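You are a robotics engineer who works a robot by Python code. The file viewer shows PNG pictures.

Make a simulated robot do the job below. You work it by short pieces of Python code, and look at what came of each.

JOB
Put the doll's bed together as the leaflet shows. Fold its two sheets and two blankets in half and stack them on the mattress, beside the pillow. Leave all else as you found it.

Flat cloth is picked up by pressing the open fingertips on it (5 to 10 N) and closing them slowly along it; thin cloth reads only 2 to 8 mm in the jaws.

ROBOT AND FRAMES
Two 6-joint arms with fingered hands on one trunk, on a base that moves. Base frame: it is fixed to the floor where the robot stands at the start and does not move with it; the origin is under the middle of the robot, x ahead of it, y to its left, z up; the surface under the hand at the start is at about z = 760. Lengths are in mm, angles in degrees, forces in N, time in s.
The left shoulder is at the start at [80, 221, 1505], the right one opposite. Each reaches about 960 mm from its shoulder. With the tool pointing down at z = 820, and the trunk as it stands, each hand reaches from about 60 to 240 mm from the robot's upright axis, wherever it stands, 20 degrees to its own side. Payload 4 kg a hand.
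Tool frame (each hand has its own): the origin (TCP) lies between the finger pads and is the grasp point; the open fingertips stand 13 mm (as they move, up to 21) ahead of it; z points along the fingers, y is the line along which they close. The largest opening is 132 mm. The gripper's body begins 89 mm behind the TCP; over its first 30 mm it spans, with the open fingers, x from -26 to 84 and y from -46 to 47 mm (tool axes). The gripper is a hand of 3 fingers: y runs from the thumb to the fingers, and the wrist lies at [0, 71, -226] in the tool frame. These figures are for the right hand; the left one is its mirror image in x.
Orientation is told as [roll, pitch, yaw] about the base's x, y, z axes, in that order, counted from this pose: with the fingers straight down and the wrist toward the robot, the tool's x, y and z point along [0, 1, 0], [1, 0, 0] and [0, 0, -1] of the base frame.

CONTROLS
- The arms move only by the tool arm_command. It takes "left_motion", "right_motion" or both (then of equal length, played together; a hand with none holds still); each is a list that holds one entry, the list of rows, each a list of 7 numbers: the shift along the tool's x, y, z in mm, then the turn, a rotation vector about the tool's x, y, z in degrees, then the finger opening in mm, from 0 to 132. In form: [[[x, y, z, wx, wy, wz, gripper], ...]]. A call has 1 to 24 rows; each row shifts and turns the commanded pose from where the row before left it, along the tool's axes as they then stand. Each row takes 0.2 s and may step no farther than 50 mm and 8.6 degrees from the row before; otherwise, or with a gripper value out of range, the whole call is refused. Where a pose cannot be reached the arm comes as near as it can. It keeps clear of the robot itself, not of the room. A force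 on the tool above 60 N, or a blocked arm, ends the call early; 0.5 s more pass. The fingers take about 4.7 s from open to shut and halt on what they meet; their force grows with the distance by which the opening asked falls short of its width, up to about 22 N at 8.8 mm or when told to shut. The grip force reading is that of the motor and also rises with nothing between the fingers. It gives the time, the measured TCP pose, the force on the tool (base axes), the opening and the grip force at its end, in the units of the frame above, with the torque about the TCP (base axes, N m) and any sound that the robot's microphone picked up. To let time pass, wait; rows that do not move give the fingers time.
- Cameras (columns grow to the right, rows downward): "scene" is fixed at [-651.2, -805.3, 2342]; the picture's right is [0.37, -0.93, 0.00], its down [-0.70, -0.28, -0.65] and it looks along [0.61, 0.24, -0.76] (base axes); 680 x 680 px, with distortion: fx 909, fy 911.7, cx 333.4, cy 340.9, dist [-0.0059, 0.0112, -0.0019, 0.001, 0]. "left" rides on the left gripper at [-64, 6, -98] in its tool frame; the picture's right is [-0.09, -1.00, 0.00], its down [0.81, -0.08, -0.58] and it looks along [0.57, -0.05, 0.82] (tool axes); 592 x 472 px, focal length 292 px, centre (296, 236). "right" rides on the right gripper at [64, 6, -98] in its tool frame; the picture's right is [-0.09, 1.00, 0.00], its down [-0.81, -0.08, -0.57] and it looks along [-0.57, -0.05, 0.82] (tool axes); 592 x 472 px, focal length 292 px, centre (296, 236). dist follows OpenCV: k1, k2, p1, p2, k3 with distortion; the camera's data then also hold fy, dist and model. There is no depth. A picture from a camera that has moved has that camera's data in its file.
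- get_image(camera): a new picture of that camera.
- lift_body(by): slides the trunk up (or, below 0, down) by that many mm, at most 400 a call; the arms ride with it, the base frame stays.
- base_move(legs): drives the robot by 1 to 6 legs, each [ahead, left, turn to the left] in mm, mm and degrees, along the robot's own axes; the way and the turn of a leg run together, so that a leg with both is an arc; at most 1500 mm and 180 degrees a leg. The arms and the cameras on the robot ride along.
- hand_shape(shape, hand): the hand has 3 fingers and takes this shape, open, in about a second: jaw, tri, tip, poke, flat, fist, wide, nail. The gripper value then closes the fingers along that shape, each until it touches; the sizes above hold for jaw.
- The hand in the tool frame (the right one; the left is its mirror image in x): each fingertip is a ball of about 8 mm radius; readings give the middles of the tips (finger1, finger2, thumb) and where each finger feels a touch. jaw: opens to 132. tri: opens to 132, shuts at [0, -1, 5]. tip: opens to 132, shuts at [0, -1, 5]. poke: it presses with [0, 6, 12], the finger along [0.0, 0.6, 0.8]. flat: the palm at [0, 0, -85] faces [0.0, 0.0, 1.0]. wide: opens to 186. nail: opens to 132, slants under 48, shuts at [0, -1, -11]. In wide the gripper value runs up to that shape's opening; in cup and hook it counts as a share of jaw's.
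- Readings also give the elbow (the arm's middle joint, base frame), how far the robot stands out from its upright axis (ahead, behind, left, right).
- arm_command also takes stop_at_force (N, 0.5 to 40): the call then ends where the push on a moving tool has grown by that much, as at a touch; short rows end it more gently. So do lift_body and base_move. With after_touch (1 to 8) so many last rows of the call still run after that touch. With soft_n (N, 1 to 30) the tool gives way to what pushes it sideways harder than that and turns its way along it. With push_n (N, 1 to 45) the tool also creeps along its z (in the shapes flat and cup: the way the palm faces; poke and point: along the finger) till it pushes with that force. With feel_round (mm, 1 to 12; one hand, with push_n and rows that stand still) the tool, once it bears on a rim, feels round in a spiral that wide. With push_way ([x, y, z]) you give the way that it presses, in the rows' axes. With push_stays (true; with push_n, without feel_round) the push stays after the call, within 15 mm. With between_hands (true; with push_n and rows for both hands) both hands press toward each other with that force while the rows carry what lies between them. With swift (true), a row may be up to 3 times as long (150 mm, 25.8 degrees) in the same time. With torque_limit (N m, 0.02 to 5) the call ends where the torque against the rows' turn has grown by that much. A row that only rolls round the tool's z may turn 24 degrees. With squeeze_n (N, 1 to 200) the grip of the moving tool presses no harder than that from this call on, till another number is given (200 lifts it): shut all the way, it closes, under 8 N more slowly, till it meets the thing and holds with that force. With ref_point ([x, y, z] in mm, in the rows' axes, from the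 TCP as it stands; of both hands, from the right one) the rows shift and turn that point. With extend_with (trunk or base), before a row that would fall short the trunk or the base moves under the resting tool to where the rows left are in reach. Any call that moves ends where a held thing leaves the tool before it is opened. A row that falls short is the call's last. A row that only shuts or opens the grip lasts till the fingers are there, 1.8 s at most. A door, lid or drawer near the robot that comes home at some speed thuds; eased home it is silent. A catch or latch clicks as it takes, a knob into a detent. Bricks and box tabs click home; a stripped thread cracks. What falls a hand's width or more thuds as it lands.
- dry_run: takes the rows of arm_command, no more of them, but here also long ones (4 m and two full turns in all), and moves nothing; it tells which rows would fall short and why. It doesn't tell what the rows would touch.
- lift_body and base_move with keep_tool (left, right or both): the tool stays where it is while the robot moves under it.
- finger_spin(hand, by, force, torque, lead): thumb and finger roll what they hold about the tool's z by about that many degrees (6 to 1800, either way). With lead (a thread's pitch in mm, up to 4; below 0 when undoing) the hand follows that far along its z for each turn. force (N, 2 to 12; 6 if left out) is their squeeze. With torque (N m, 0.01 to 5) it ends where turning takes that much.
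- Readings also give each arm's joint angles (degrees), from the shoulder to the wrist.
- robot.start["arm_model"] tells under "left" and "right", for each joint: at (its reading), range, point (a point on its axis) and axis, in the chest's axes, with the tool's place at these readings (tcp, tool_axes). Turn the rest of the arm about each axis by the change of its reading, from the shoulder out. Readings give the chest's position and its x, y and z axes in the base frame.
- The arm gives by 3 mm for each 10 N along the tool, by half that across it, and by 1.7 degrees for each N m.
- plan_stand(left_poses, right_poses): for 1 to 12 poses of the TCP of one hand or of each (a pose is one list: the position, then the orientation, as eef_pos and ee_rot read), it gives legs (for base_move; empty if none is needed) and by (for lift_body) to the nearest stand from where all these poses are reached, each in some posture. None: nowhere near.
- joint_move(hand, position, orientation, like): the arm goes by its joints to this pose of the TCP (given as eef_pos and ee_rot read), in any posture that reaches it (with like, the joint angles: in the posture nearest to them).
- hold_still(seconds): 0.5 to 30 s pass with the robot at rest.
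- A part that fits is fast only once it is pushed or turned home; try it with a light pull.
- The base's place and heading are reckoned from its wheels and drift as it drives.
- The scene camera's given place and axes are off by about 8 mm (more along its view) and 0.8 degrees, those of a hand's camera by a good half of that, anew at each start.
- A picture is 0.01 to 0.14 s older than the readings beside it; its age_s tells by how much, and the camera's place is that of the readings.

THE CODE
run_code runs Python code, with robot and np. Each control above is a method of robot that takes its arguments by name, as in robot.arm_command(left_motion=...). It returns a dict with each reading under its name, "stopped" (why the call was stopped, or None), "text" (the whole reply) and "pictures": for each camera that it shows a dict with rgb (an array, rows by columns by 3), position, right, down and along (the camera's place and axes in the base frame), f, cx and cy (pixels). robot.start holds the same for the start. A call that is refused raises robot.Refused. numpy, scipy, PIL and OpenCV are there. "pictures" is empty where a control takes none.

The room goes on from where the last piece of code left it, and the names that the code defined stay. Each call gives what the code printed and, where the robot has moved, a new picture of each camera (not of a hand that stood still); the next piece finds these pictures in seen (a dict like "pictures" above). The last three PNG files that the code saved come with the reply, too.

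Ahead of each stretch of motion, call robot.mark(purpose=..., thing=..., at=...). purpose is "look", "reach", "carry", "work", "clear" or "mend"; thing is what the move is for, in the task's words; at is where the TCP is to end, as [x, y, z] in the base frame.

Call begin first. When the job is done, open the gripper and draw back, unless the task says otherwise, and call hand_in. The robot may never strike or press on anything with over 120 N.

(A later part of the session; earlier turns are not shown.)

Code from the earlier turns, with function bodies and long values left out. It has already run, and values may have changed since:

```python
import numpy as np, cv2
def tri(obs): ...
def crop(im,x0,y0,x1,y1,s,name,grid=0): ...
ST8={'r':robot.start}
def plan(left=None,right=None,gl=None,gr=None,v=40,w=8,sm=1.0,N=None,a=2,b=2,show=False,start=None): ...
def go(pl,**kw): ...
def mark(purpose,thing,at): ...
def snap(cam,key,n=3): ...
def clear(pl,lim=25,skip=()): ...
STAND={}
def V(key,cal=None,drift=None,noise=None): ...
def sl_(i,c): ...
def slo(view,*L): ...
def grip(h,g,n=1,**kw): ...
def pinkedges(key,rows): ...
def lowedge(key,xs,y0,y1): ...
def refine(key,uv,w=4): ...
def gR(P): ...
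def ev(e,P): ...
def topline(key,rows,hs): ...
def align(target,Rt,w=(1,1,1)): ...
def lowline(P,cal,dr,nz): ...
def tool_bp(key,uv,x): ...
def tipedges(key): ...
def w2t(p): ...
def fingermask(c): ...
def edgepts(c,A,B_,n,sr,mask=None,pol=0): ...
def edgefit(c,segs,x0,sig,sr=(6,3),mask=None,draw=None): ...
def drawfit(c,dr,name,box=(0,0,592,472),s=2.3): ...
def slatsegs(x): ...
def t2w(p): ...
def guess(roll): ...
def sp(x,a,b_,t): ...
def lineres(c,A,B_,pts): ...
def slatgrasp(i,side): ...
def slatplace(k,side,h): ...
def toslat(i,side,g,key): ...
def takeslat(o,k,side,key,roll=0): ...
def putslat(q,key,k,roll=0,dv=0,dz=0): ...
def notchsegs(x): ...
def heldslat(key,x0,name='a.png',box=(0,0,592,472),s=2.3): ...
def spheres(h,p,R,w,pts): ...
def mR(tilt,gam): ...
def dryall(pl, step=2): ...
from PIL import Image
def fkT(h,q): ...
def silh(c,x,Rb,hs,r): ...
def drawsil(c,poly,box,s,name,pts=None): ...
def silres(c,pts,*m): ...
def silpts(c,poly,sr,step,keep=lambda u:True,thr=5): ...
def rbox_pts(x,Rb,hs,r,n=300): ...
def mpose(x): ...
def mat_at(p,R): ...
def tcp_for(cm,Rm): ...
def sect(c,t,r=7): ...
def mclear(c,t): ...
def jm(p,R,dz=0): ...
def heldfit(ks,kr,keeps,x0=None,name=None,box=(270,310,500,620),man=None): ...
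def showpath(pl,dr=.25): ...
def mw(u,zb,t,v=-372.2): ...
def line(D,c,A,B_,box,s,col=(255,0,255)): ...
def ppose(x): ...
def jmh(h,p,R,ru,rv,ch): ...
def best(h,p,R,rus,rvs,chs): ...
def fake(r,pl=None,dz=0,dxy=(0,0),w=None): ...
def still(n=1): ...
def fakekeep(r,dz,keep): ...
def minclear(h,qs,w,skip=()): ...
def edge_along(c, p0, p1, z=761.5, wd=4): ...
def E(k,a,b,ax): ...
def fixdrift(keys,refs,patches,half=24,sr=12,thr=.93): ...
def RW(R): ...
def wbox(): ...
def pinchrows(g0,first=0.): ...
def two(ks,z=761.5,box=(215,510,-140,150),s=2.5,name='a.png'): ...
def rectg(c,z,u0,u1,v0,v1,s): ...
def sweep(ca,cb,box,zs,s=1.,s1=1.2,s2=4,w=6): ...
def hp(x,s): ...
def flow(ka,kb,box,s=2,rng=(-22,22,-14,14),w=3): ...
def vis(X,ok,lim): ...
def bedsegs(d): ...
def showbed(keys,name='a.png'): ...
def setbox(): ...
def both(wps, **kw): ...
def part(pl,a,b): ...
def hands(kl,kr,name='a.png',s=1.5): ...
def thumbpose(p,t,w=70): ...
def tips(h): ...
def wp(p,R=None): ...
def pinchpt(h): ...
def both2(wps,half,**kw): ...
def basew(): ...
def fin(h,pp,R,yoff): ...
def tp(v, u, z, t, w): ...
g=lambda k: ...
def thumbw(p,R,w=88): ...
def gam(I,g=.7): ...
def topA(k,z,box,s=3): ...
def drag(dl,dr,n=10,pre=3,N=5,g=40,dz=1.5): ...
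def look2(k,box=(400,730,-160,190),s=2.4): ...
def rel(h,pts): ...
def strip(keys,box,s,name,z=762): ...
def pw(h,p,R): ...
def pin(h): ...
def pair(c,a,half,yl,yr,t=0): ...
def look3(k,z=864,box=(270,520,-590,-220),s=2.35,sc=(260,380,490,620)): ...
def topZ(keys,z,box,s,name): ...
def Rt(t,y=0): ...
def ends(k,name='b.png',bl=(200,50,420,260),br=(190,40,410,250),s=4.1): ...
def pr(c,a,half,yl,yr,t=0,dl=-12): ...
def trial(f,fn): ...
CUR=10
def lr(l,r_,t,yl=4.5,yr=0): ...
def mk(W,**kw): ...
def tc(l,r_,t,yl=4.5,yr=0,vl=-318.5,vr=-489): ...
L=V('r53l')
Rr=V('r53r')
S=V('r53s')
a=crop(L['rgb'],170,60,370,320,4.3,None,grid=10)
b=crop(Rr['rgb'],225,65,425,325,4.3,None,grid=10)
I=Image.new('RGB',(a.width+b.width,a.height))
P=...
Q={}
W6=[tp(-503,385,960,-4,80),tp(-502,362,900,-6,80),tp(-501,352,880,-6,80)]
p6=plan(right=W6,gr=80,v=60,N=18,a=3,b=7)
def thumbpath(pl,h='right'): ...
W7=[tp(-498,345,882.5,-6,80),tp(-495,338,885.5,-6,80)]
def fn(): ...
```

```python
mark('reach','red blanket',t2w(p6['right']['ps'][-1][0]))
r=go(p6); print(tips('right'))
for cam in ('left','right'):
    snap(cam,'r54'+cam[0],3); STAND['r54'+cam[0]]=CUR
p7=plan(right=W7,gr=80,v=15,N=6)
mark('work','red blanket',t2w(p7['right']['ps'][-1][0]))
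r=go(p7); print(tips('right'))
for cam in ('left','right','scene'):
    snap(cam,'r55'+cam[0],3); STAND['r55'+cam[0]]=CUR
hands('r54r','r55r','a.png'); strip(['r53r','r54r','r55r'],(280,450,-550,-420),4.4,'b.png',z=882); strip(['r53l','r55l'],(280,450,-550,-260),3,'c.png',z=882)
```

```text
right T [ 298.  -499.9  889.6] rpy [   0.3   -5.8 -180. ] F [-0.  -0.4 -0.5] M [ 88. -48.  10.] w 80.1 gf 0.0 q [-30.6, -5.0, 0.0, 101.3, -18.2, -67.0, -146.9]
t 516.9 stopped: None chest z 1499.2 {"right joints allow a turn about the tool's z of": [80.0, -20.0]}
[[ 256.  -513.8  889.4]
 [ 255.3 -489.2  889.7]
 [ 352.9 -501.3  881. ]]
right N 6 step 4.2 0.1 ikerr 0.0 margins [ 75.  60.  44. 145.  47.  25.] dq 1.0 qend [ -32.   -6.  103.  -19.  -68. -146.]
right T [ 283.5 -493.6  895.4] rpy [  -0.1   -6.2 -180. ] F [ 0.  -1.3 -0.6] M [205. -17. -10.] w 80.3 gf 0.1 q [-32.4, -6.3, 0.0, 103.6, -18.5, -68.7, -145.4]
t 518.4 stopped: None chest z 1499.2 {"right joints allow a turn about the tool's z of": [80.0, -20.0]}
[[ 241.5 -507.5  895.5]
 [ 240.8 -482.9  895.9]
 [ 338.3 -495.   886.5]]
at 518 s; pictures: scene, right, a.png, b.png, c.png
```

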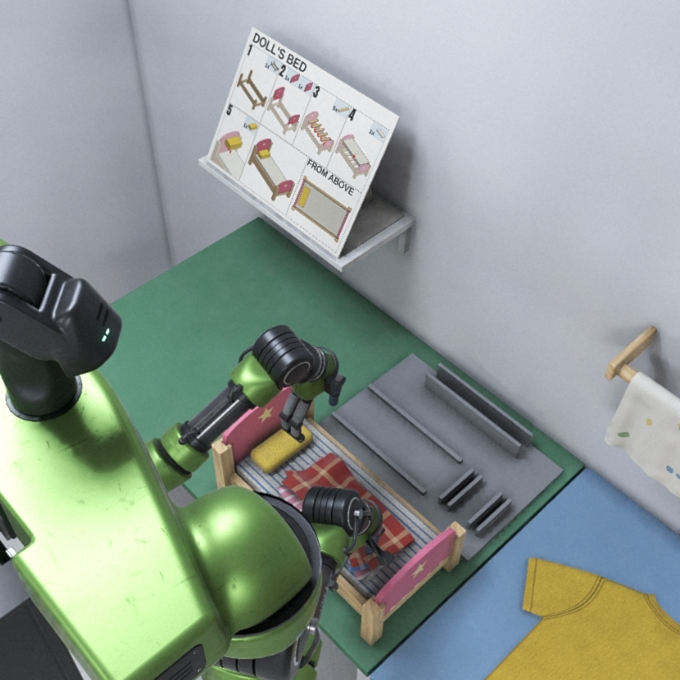

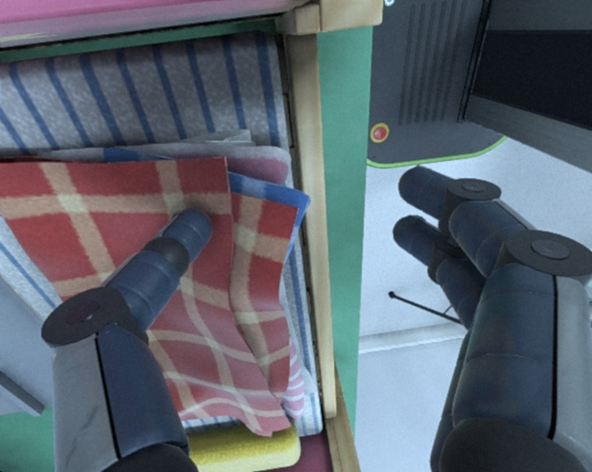

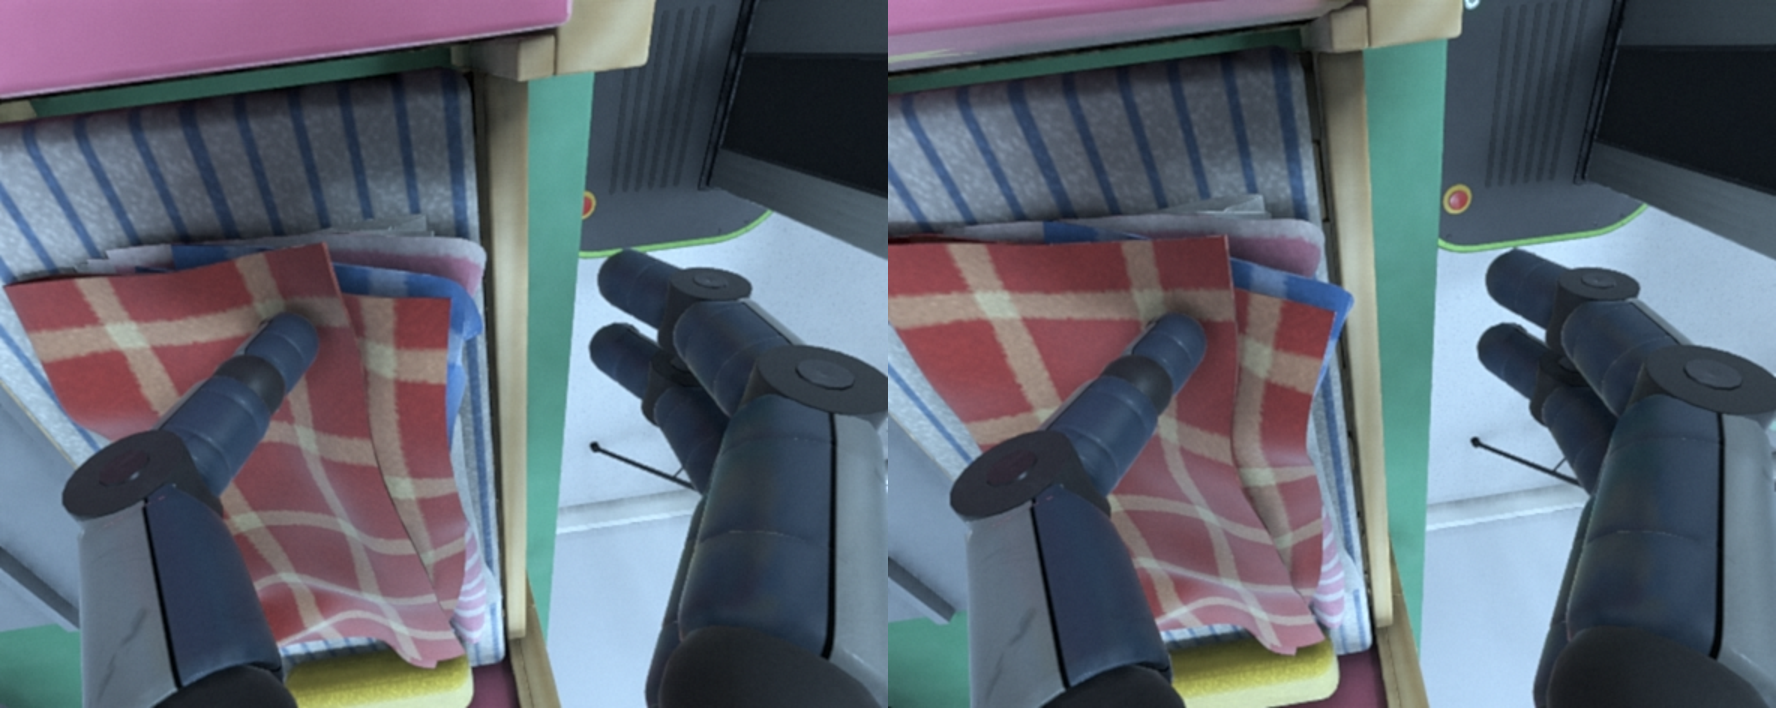

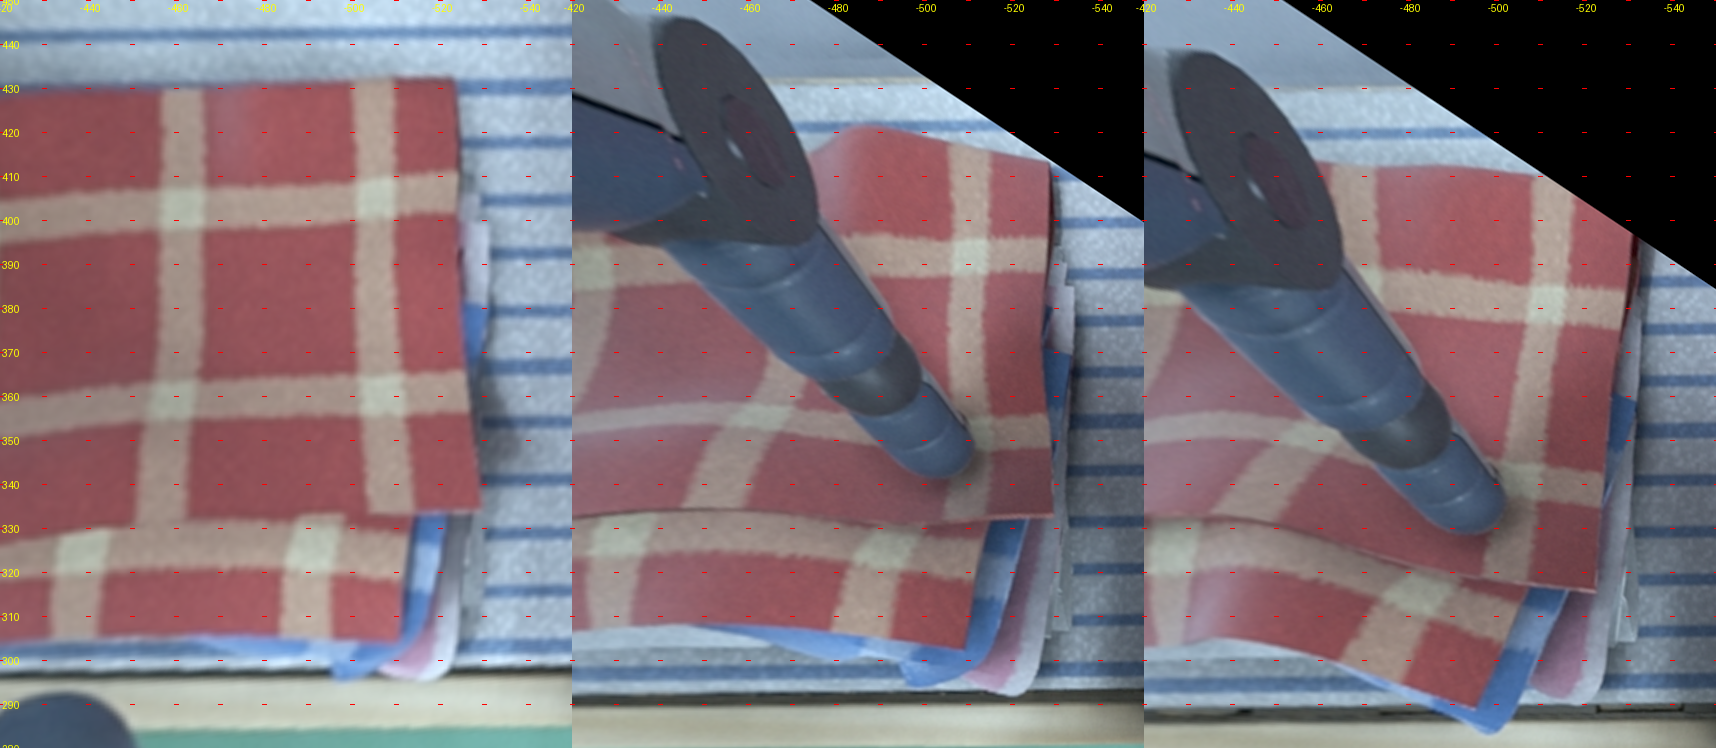

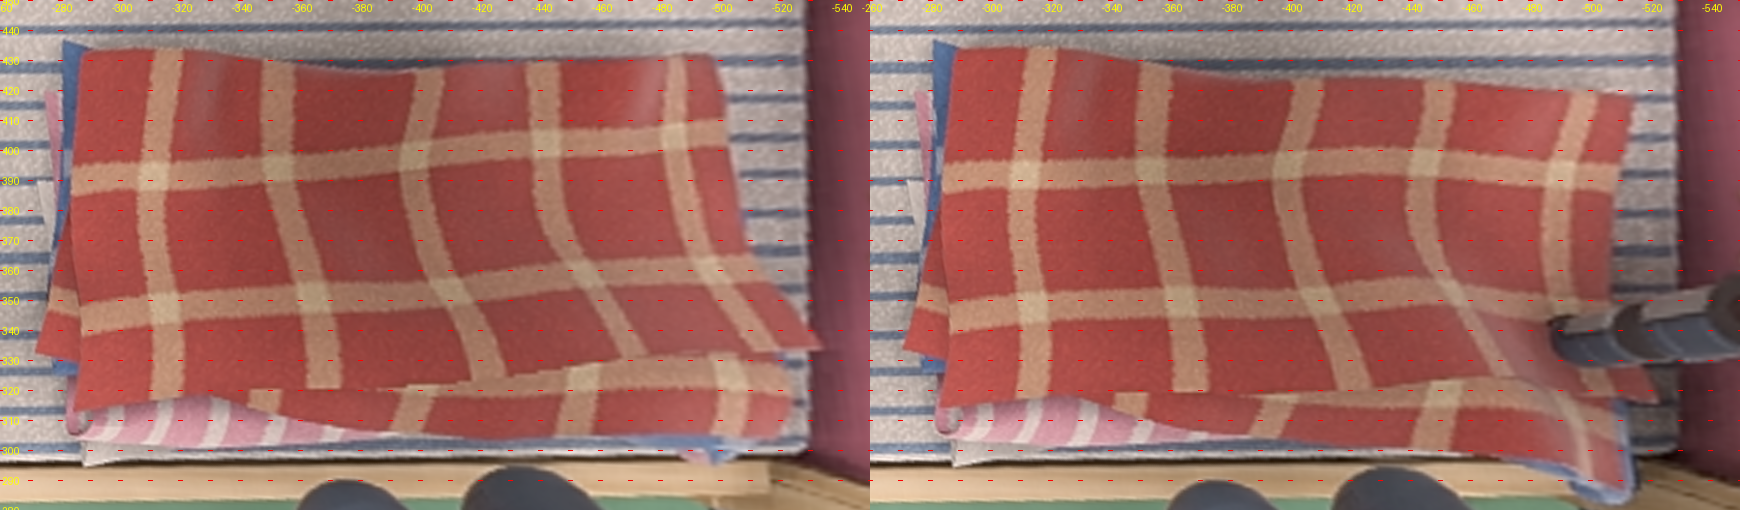

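```python
W8=[tp(-498.5,346,883,-6,80),tp(-502.5,355,880,-6,80)]
p8=plan(right=W8,gr=80,v=15,N=7); clear(p8,30); print(thumbpath(p8))
mark('mend','red blanket',t2w(p8['right']['ps'][-1][0]))
r=go(p8); print(tips('right'))
for cam in ('left','right','scene'):
    snap(cam,'r56'+cam[0],3); STAND['r56'+cam[0]]=CUR
hands('r54r','r56r','a.png'); strip(['r54r','r55r','r56r'],(280,450,-550,-420),4.4,'b.png',z=882); strip(['r53l','r56l'],(280,450,-550,-260),3,'c.png',z=882)
```

```text
right N 7 step 3.9 0.1 ikerr 0.0 margins [ 75.  60.  44. 146.  47.  24.] dq 1.0 qend [ -30.   -4.  100.  -17.  -67. -148.]
right clearance {'mattress': (16, 'finger', 5)}
arm to arm (118, 'forearm', 'wrist', 0)
[[339.2, -495.3, 886.2], [341.8, -496.4, 885.4], [345.2, -497.9, 884.3], [348.7, -499.4, 883.1], [352.1, -500.9, 882.0], [354.6, -502.0, 881.1], [355.5, -502.4, 880.9]]
right T [ 300.3 -501.1  889.2] rpy [  -0.1   -6.3 -180. ] F [-0.6  0.2 -0.8] M [-22. -98. -10.] w 80.3 gf 0.0 q [-29.9, -4.7, 0.0, 100.9, -17.4, -67.0, -147.7]
t 520.3 stopped: None chest z 1499.2 {"right joints allow a turn about the tool's z of": [80.0, -20.0]}
[[ 258.3 -515.   889.4]
 [ 257.6 -490.4  889.8]
 [ 355.1 -502.5  880.2]]
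at 520 s; pictures: scene, right, a.png, b.png, c.png
```

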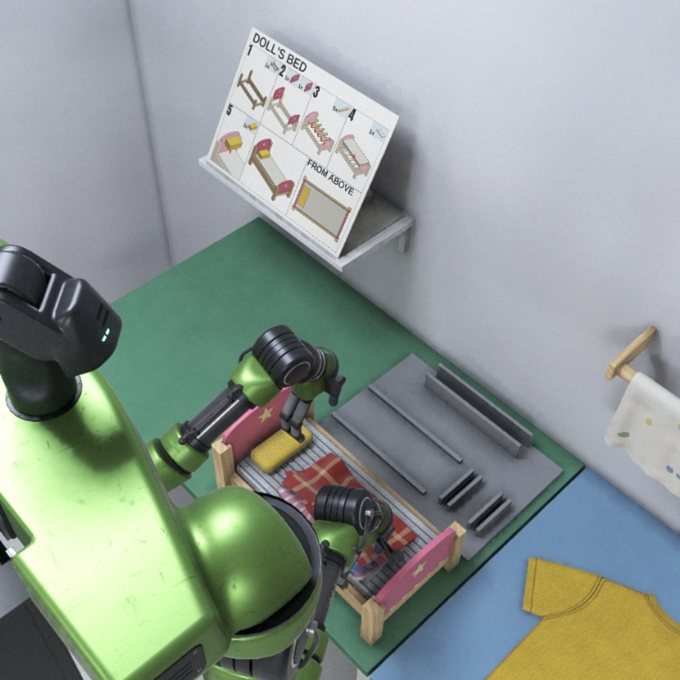

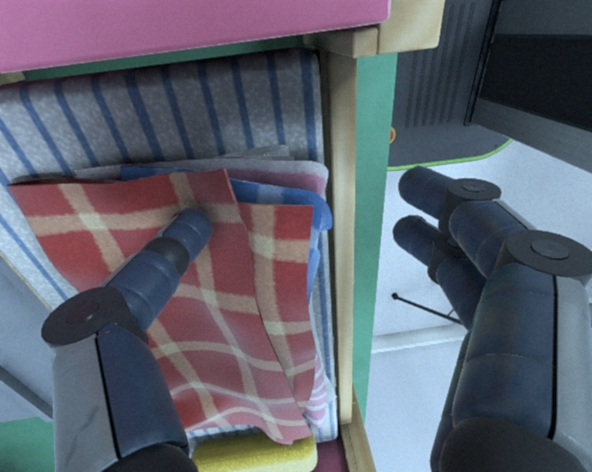

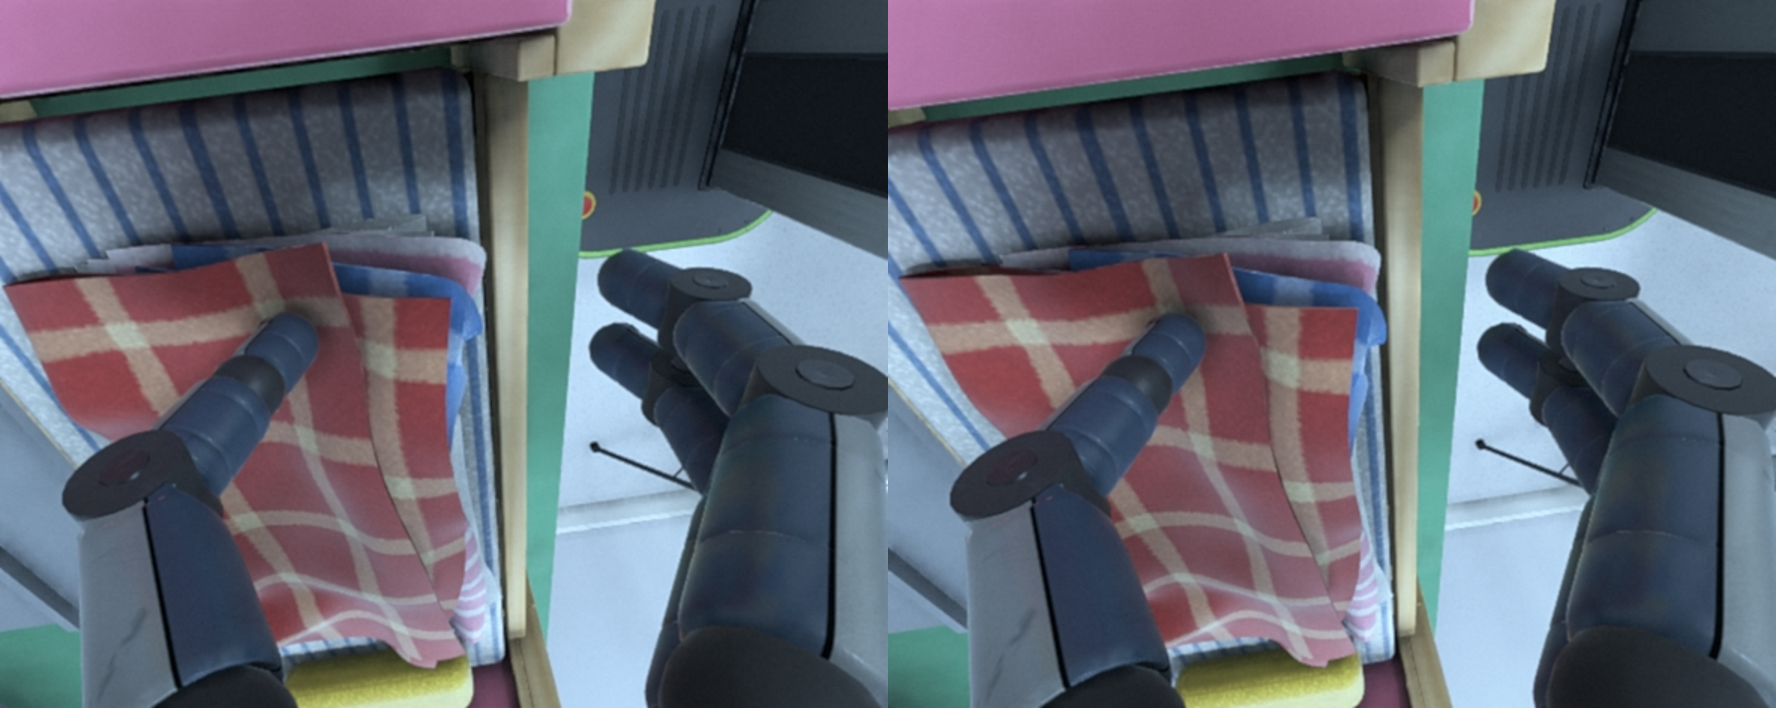

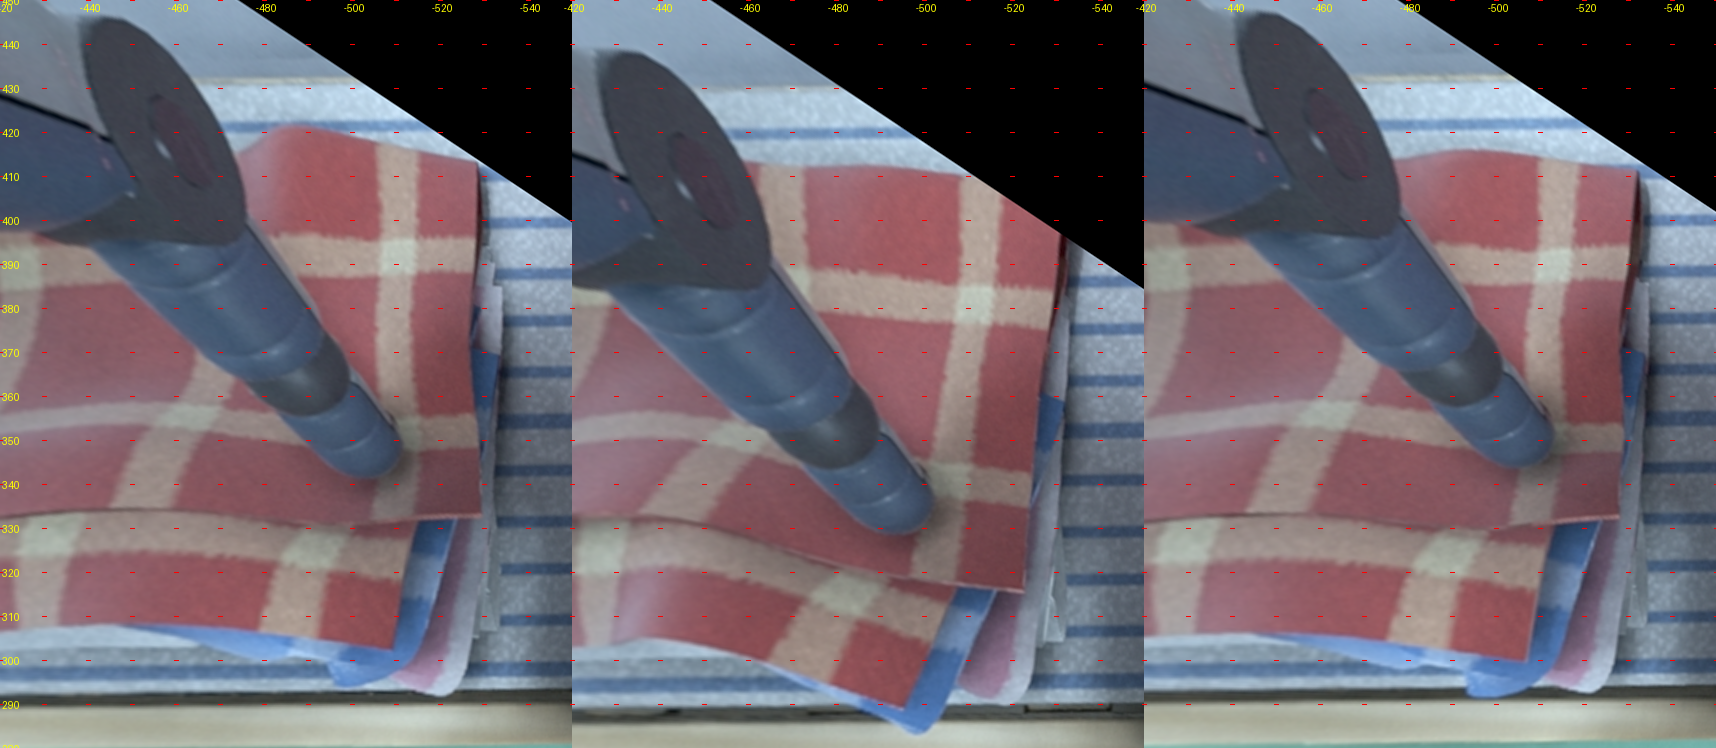

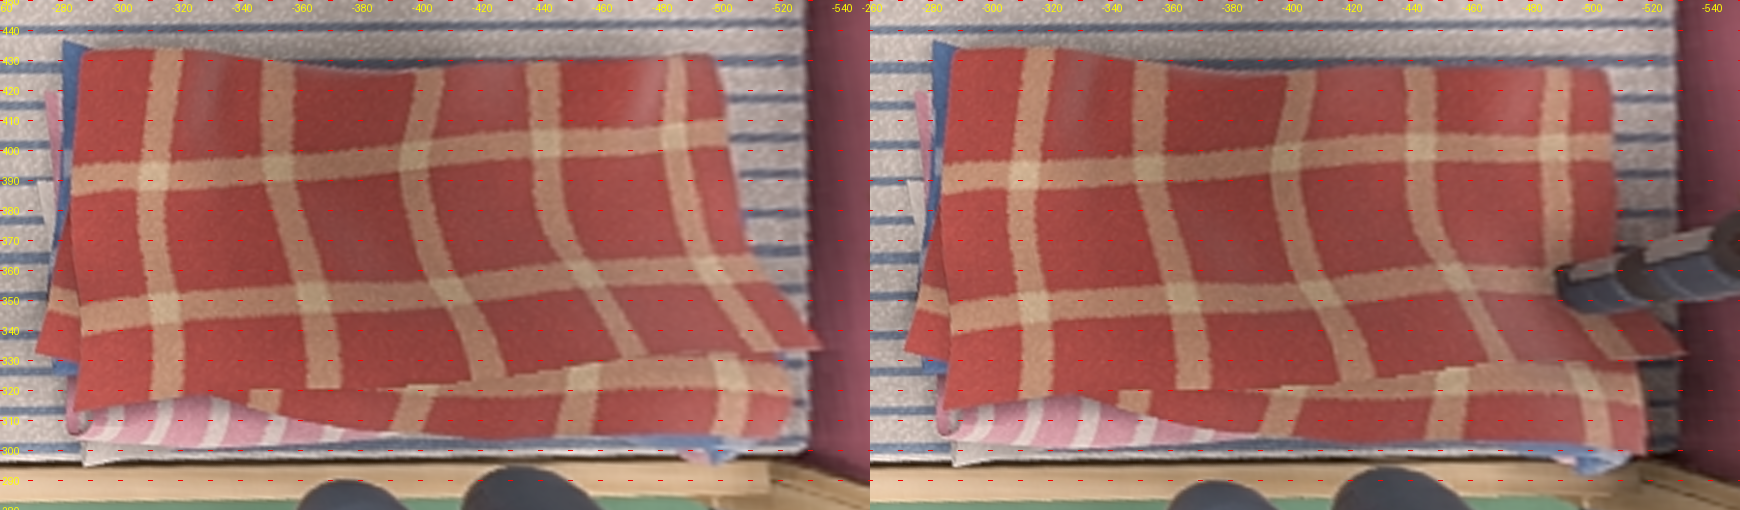

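```python
W9r=[tp(-503,362,902,-6,80),tp(-503,385,975,-3,80),wp((385,-505,1085),Rt(0,0))]
W9l=[wp((385,-300,1085),Rt(0,4.5))]
p9=plan(left=W9l,right=W9r,gl=80,gr=80,v=70,N=17,a=5,b=4); clear(p9,40); print(thumbpath(p9)[:6])
mark('clear','red blanket',(385,-505,1085))
if dryall(p9):
    r=go(p9)
look3('r57',z=878,box=(230,520,-610,-140),s=1.85,sc=(195,360,485,660))
```

```text
left N 17 step 3.1 0.0 ikerr 0.0 margins [ 96.  69.  25. 154.  26.   4.] dq 1.0 qend [ -11.    6.  122.  -10.  -89. -168.]
right N 17 step 16.9 0.6 ikerr 0.3 margins [ 77.  62.  31. 147.  25.  12.] dq 2.0 qend [ -26.   10.  116.  -16.  -90. -160.]
left clearance {}
right clearance {'postFN': (39, 'finger', 0), 'mattress': (17, 'finger', 0)}
arm to arm (83, 'wrist', 'wrist', 14)
[[355.7, -502.5, 881.8], [357.3, -502.6, 886.8], [359.9, -502.6, 895.0], [363.7, -502.7, 906.6], [368.5, -502.8, 921.4], [374.1, -502.9, 937.9]]
['every row is in reach']
left T [ 377.6 -298.4 1084.1] rpy [   0.     0.  -175.5] F [ 0.9 -0.7  0.2] M [100. 144.  20.] w 79.0 gf 0.0 q [-10.9, 4.9, 0.0, 123.3, -10.0, -89.2, -167.8]
right T [ 378.5 -503.2 1085.7] rpy [   0.     0.5 -180. ] F [-0.3 -0.  -1.2] M [ -8. -80. -10.] w 80.3 gf 0.0 q [-26.0, 9.5, 0.0, 117.6, -16.4, -89.5, -159.7]
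t 524.5 stopped: None chest z 1499.2 {"left joints allow a turn about the tool's z of": [0.0, -60.0], "right joints allow a turn about the tool's z of": [60.0, -10.0]}
at 524 s; pictures: scene, right, left, a.png, b.png, c.png
```

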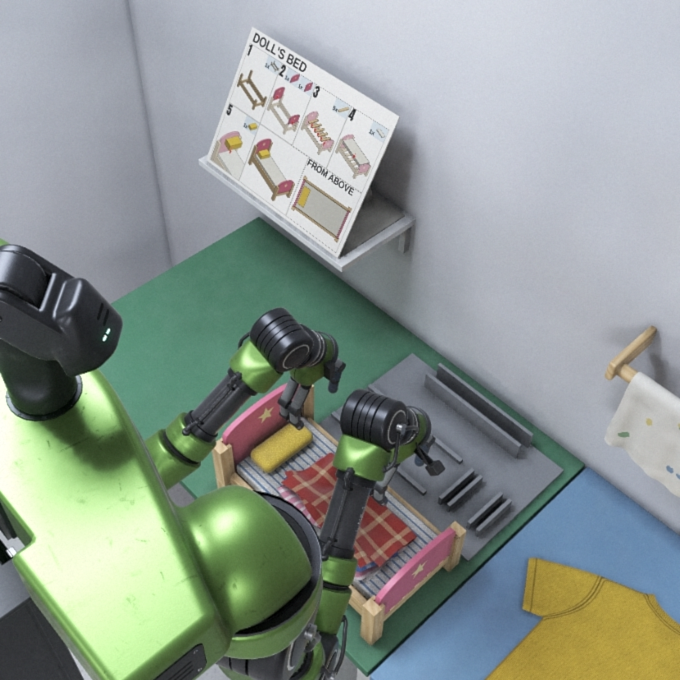

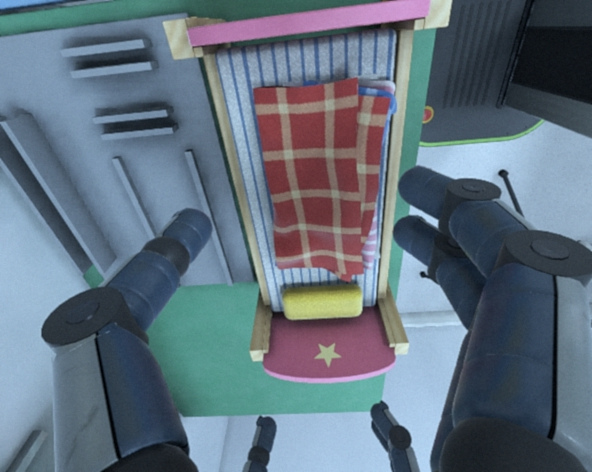

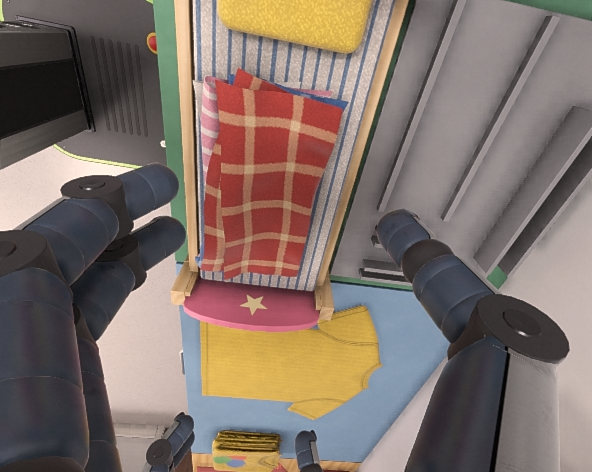

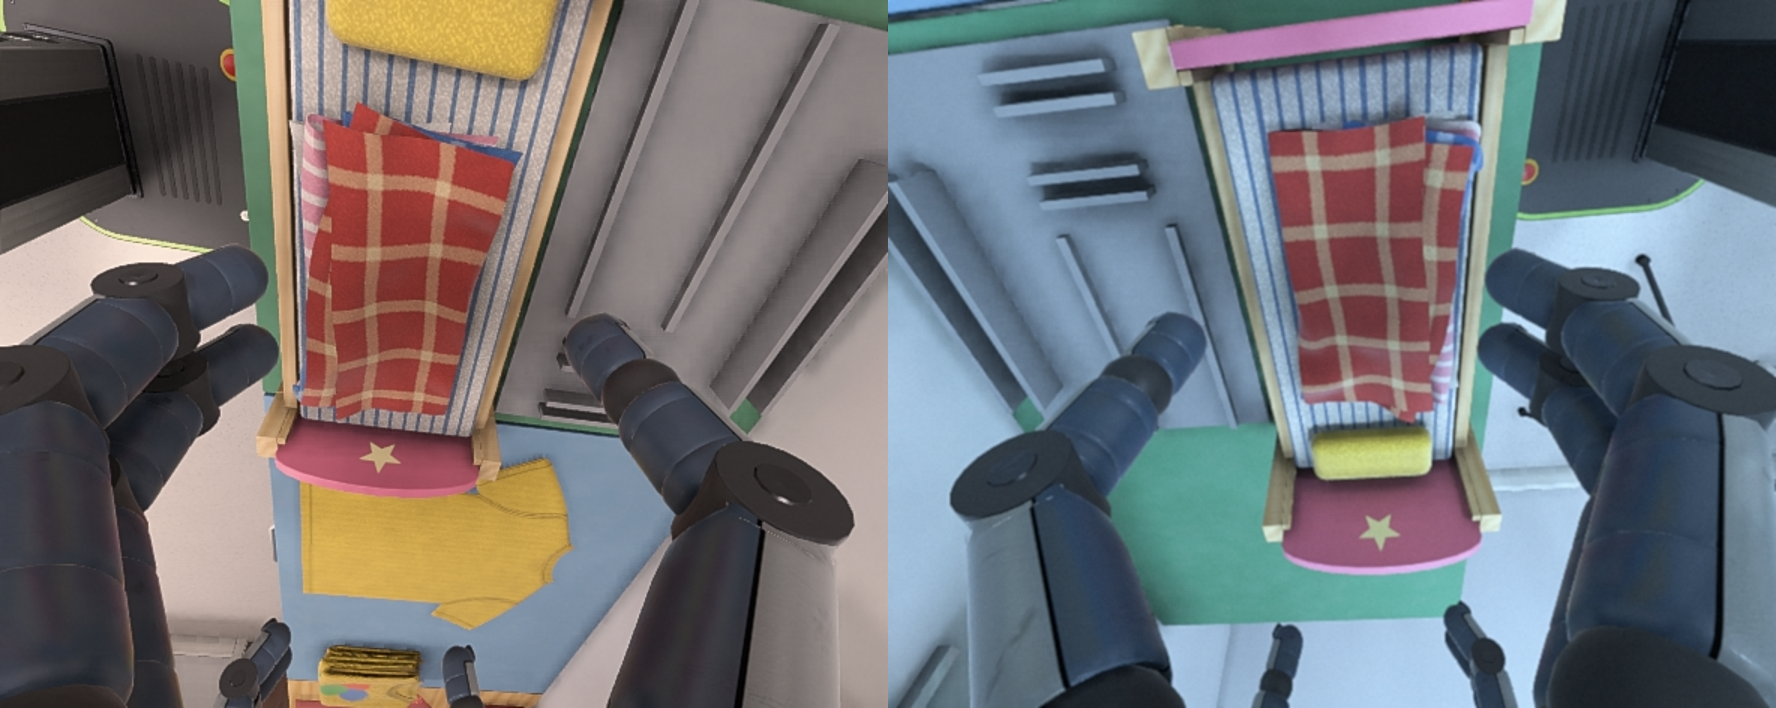

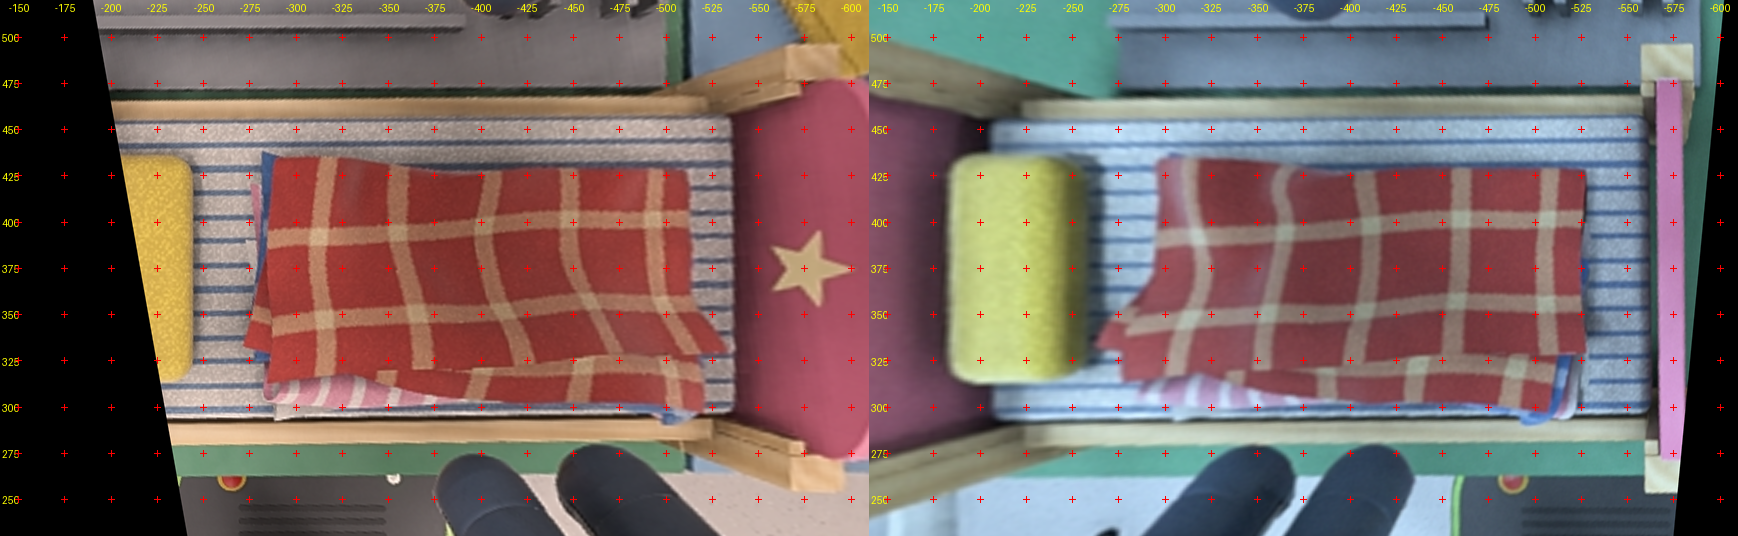

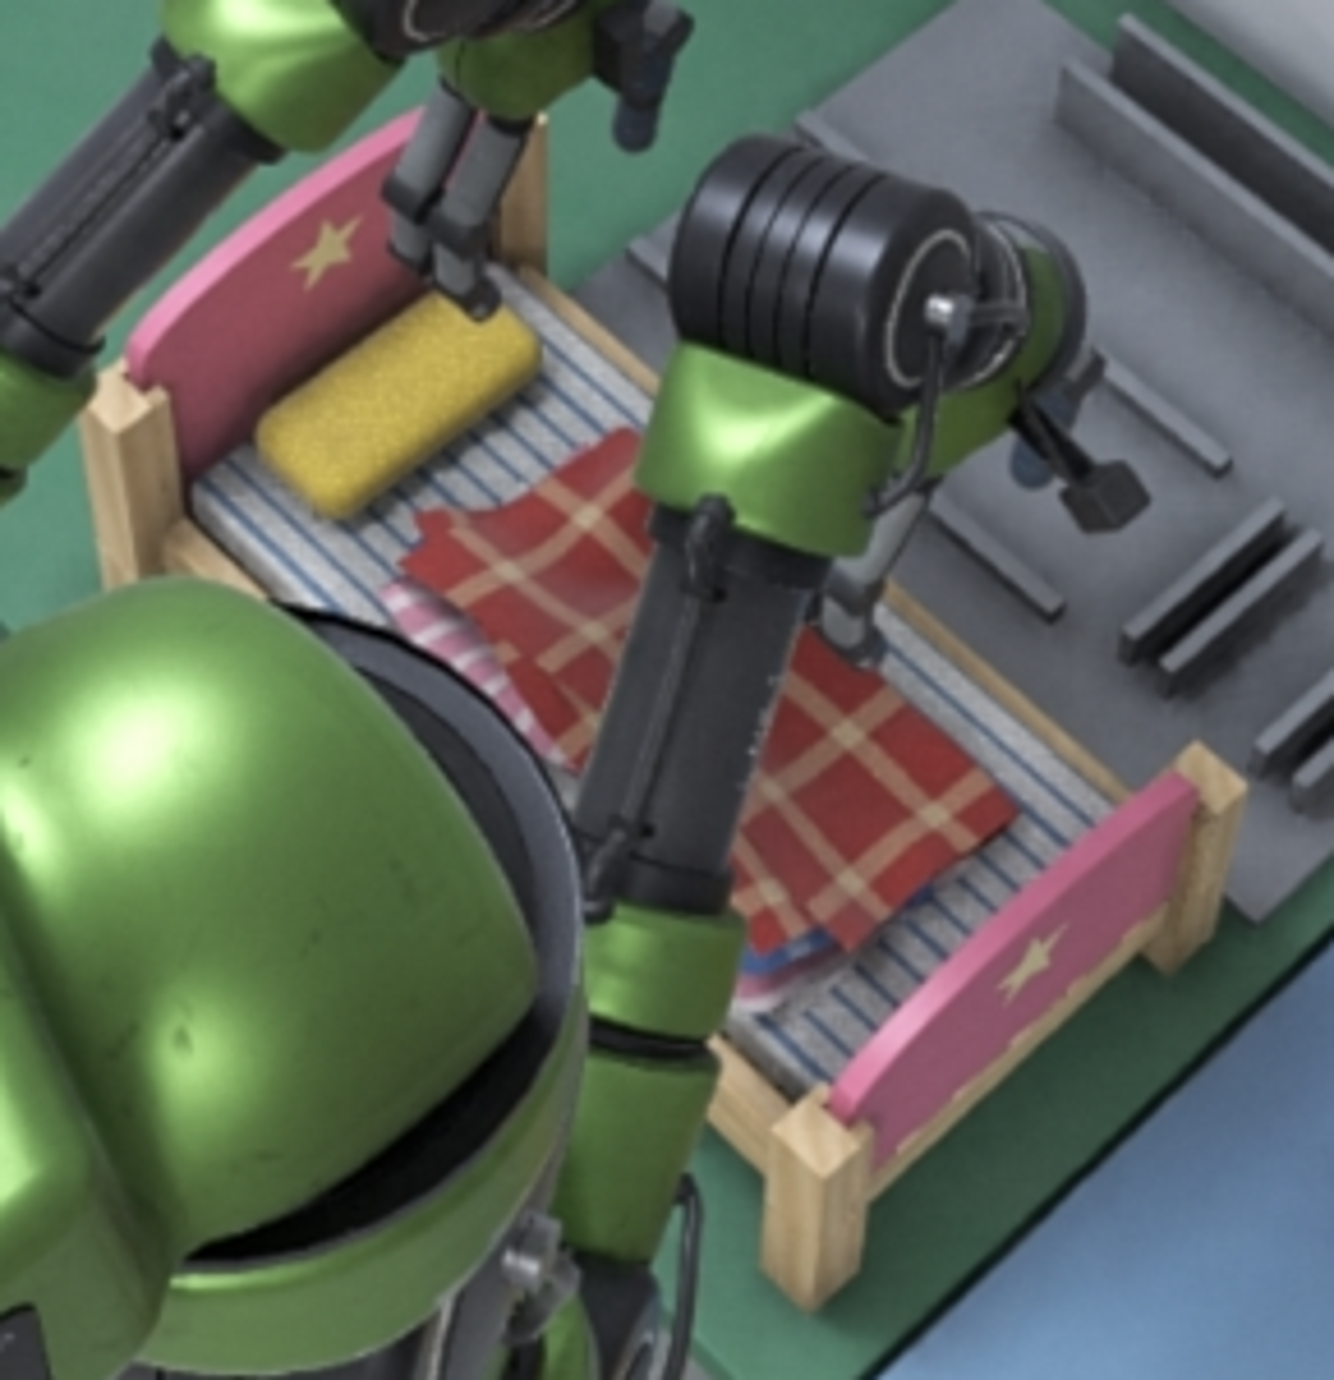

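```python
a=Image.fromarray(np.asarray(robot.start['pictures']['scene']['rgb']).astype(np.uint8)).resize((880,880)); b=Image.fromarray(np.clip(V('r57s')['rgb'],0,255).astype(np.uint8)).resize((880,880))
I=Image.new('RGB',(1760,880)); I.paste(a,(0,0)); I.paste(b,(880,0)); I.save('a.png')
L=V('r57l'); Rr=V('r57r')
t=tri([(L,(224,279)),(Rr,(358,78))])[0]; b_=tri([(L,(200.5,270.5)),(Rr,(389.5,97))])[0]; print(t.round(0),b_.round(0),np.linalg.norm(t-b_).round(0))
```

```text
[ 330. -528.  884.] [ 301. -510.  891.] 34.0
at 524 s; pictures: a.png
```

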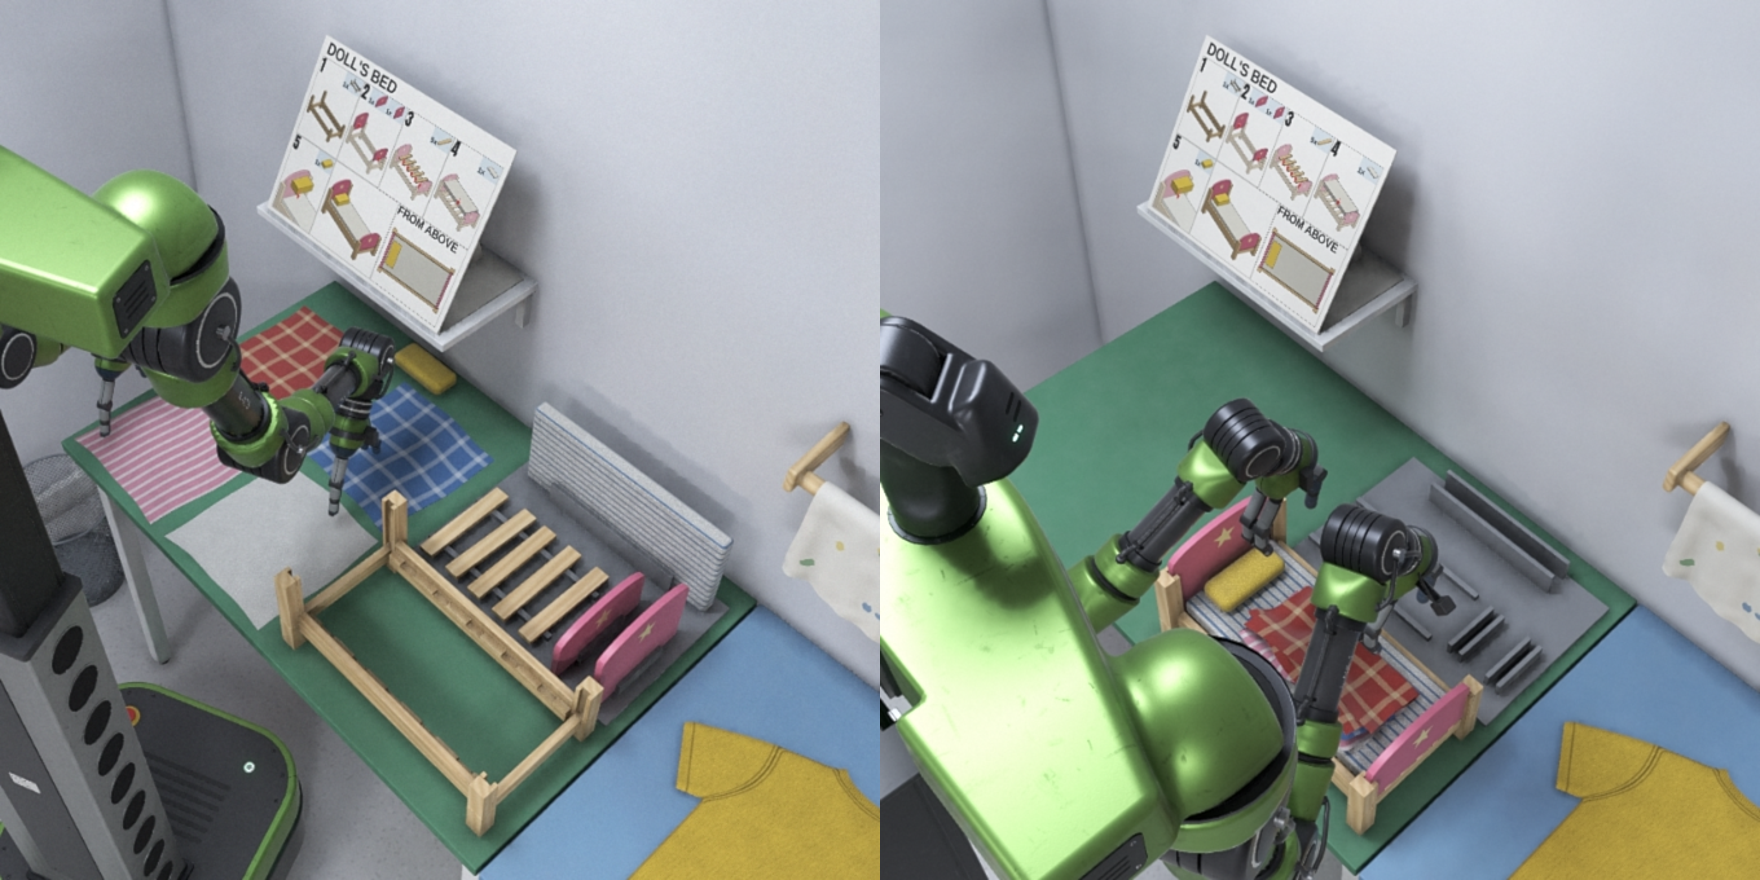

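Request:
hand_in()

```text
Handed in.
```

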